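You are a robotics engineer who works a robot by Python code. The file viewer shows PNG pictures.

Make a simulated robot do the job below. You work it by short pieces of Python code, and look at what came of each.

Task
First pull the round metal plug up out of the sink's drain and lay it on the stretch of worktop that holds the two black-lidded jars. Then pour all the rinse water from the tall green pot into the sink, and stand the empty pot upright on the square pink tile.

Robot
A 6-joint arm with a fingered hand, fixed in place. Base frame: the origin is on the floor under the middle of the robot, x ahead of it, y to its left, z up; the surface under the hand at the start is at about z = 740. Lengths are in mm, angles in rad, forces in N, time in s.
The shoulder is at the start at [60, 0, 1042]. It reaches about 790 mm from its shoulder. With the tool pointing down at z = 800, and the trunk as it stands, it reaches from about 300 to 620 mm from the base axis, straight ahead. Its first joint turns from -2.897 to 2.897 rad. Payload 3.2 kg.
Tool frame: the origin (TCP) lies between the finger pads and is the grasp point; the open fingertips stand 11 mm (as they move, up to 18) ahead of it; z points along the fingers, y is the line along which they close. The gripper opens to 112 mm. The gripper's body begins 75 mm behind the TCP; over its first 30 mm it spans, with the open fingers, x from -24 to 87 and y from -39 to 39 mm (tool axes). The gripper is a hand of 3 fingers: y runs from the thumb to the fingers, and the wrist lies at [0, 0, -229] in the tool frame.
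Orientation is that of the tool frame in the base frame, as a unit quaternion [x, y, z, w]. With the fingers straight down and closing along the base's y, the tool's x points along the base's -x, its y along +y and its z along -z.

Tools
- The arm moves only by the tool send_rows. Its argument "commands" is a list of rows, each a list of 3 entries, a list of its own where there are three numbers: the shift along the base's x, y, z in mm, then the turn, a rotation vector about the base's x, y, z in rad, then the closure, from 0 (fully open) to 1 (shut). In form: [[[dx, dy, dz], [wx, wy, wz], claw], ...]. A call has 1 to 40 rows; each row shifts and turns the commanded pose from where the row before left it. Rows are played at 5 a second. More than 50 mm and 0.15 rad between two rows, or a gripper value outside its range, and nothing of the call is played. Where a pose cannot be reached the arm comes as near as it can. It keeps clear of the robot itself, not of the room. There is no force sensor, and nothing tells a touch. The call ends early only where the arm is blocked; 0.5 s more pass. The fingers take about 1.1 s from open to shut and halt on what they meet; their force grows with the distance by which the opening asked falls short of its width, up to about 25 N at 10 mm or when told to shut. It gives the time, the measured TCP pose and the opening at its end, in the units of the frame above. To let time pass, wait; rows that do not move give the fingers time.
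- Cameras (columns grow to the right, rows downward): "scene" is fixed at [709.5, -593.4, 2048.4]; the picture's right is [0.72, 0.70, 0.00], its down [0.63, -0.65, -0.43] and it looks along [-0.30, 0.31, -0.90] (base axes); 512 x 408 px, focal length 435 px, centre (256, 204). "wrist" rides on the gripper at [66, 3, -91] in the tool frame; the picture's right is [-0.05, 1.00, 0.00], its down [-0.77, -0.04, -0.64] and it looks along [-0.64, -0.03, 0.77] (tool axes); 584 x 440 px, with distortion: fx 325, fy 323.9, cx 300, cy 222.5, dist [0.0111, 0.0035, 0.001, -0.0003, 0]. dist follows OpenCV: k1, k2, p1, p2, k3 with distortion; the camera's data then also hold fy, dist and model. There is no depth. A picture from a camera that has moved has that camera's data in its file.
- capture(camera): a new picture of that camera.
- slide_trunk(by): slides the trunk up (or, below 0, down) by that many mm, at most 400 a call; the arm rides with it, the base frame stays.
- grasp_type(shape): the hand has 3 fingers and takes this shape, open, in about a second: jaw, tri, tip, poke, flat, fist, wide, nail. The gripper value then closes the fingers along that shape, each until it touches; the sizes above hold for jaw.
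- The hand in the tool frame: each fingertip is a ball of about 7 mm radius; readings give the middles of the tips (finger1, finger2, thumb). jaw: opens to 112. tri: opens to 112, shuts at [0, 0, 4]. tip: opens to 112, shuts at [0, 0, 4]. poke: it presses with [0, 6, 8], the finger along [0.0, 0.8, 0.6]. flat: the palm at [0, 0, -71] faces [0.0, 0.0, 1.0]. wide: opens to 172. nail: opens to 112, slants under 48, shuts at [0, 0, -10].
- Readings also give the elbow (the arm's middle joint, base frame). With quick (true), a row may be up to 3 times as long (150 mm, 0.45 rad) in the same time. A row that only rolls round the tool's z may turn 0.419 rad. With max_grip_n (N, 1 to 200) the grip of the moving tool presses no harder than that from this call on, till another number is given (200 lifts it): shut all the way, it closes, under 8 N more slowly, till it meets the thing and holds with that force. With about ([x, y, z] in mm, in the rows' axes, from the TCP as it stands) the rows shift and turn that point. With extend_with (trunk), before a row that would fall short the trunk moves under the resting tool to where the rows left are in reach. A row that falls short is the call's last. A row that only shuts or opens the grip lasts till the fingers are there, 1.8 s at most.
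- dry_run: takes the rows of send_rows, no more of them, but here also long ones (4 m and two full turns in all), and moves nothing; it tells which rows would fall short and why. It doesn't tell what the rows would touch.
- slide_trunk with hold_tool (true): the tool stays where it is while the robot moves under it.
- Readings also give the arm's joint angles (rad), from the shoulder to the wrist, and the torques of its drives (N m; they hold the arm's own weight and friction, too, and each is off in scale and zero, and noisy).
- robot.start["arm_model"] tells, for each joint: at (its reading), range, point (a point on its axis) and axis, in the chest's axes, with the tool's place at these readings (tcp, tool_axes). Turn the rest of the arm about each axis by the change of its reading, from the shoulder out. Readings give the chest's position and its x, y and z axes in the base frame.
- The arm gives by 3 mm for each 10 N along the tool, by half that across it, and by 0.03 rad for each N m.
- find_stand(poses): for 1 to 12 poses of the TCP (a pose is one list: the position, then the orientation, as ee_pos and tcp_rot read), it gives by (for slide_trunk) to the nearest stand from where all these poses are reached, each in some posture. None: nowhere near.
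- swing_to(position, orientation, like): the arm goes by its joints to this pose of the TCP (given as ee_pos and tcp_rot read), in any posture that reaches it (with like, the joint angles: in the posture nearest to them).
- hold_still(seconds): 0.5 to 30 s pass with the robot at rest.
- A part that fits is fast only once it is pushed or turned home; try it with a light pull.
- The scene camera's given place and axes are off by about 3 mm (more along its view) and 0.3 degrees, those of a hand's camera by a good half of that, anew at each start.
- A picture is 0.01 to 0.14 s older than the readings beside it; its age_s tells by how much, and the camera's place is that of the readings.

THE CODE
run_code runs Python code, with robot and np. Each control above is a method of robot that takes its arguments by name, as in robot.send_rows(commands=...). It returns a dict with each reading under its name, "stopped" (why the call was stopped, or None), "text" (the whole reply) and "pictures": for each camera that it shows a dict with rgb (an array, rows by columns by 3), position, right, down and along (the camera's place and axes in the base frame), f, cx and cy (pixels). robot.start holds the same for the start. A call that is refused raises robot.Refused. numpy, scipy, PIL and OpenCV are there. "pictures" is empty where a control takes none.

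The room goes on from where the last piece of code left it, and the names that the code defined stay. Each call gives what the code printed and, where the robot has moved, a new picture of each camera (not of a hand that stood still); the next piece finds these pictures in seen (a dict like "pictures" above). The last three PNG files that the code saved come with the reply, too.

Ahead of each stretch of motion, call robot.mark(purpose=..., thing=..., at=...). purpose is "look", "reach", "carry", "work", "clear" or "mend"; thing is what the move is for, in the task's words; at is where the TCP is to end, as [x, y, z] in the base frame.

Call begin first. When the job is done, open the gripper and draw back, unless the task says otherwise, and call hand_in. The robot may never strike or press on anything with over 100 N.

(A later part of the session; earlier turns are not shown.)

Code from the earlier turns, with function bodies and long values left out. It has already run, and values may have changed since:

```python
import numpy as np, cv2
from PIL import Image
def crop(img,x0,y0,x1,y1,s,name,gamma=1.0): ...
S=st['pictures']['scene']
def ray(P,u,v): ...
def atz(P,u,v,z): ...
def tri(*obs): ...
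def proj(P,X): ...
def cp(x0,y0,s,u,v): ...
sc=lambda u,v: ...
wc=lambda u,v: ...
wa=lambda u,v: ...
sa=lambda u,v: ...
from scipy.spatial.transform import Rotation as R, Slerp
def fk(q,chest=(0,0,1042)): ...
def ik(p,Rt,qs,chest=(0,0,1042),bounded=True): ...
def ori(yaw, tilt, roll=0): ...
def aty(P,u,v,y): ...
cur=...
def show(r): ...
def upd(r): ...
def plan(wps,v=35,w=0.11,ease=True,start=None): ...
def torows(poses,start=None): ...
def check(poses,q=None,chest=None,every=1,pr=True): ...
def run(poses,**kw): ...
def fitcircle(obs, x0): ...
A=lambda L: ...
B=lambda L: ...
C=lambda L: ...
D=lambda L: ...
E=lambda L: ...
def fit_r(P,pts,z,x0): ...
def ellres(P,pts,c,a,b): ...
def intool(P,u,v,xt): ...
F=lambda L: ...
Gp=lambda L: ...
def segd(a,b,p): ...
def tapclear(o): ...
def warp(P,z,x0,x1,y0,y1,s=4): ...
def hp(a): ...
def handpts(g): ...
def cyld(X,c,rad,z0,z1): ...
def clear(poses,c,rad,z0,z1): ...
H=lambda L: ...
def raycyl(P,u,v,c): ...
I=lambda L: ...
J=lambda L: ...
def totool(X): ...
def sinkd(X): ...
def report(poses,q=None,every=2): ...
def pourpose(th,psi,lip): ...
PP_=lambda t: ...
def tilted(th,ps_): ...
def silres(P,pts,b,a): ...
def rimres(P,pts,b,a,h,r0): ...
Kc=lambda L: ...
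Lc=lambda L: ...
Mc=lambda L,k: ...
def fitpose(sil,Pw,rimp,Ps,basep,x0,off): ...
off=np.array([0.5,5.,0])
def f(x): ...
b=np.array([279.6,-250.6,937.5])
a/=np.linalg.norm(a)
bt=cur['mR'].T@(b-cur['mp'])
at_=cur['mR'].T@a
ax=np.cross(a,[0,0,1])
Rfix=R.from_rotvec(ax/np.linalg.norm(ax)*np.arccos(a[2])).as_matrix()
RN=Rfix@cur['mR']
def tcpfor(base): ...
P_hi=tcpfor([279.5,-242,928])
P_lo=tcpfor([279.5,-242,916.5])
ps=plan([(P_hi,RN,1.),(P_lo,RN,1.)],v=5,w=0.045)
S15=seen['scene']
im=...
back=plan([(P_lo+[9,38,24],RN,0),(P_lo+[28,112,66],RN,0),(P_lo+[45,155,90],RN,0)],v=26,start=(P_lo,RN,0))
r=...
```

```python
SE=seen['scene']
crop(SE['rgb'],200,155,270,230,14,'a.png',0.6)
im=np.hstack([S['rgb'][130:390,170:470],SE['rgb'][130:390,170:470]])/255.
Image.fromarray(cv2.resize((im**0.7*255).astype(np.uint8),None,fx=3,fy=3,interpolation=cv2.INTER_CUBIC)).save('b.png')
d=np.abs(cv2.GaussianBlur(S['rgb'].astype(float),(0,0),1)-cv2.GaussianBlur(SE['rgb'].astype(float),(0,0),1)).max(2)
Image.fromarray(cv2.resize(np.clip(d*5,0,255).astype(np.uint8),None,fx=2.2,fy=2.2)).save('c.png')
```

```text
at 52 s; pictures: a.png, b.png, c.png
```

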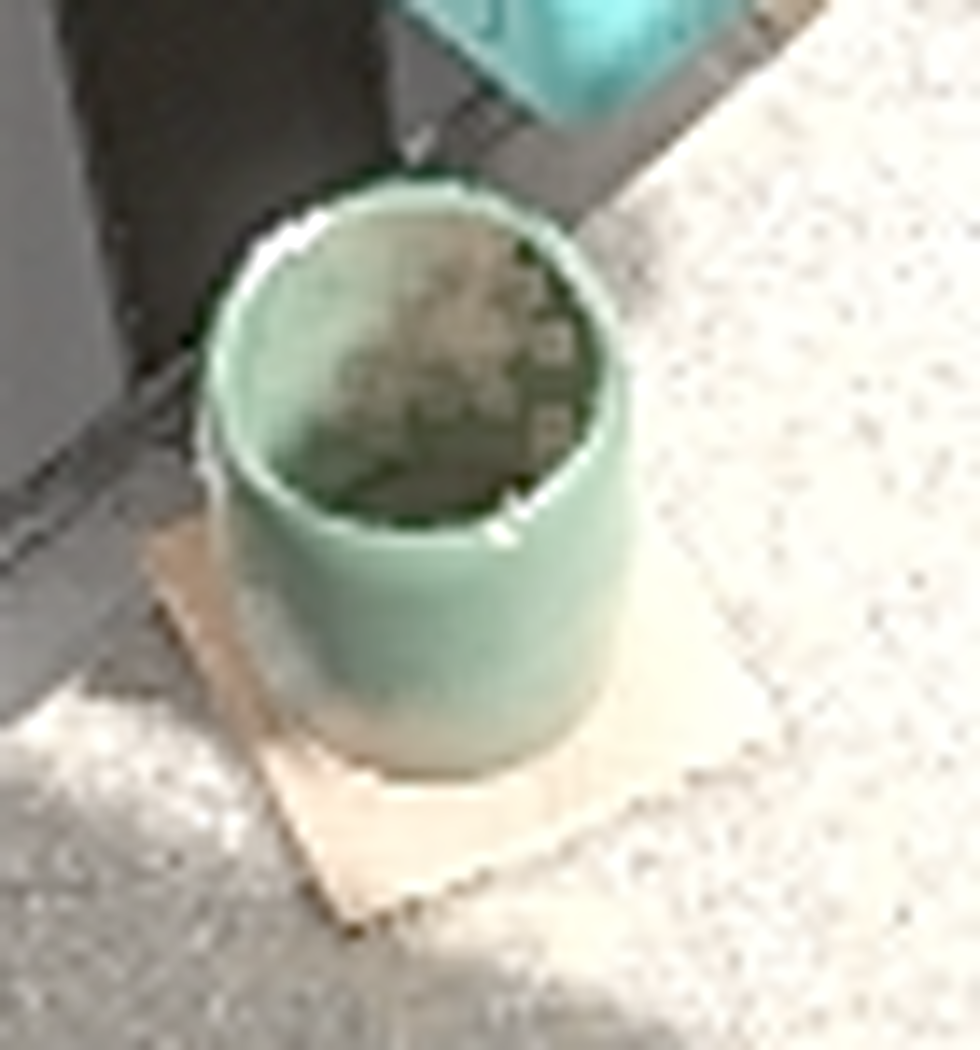

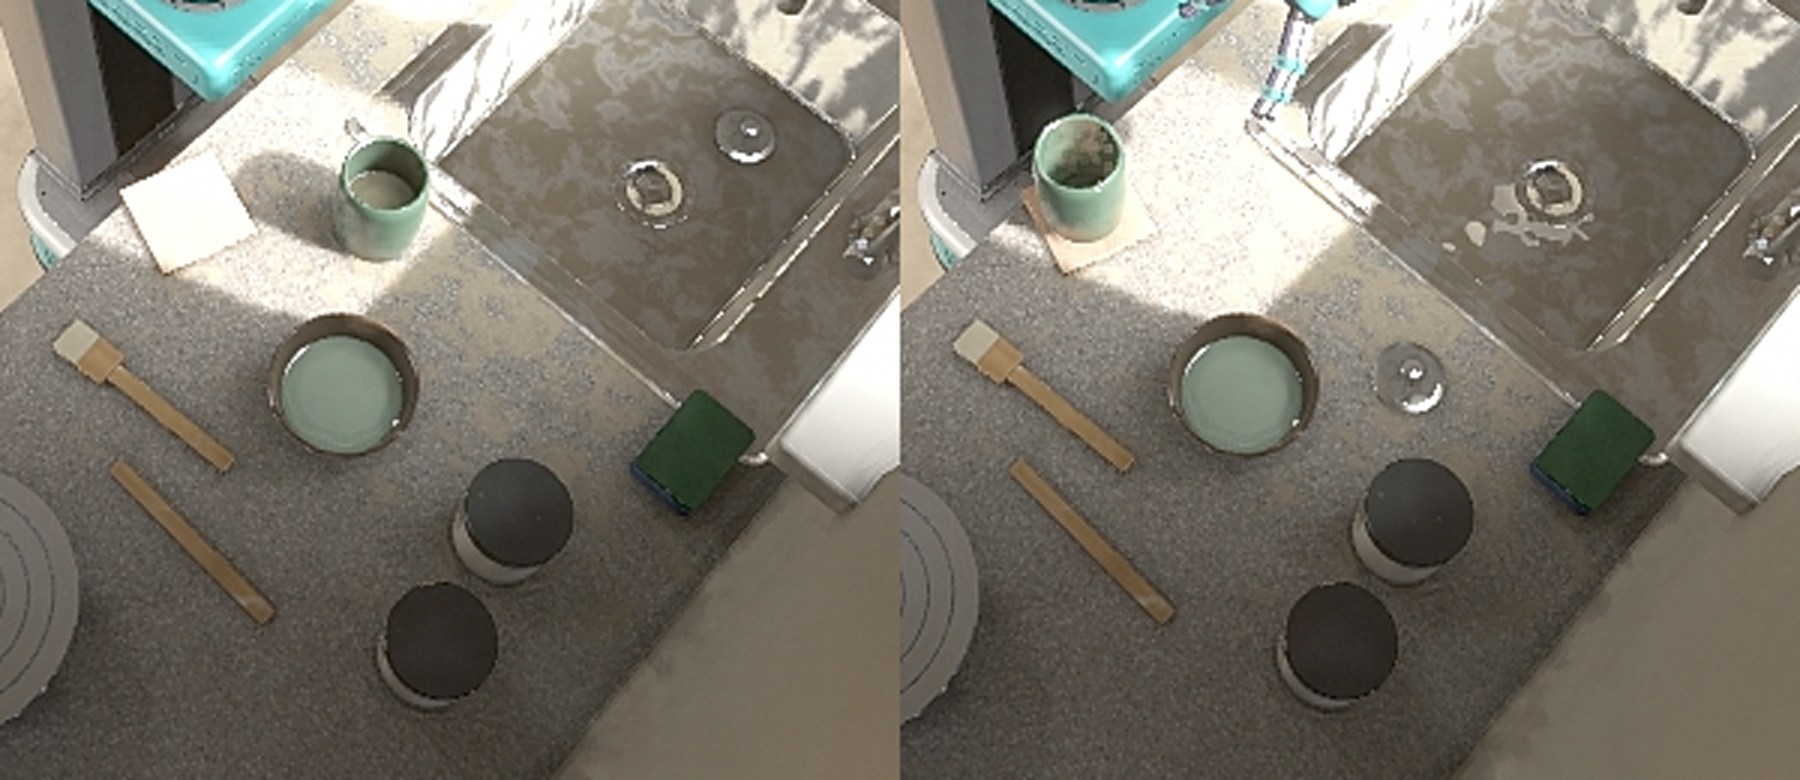

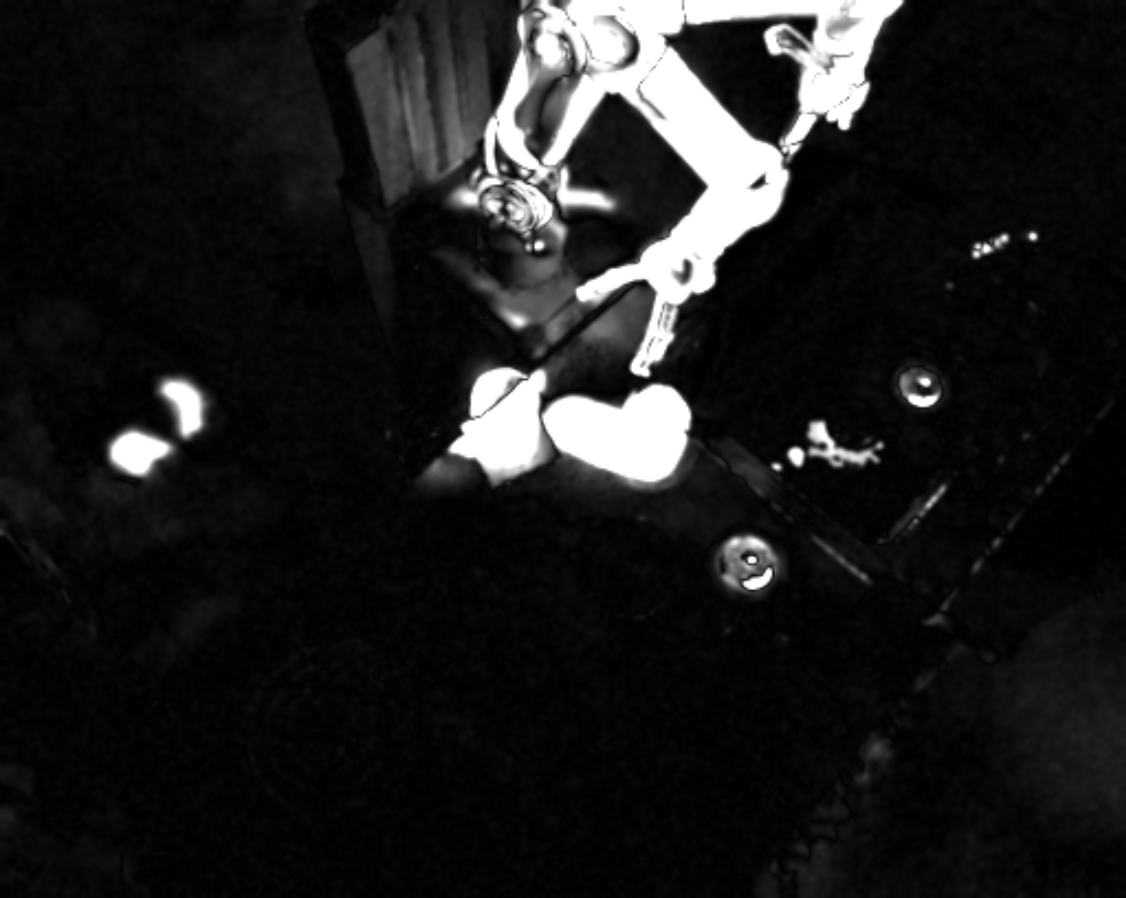

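Request:
hand_in()

```text
Handed in.
```

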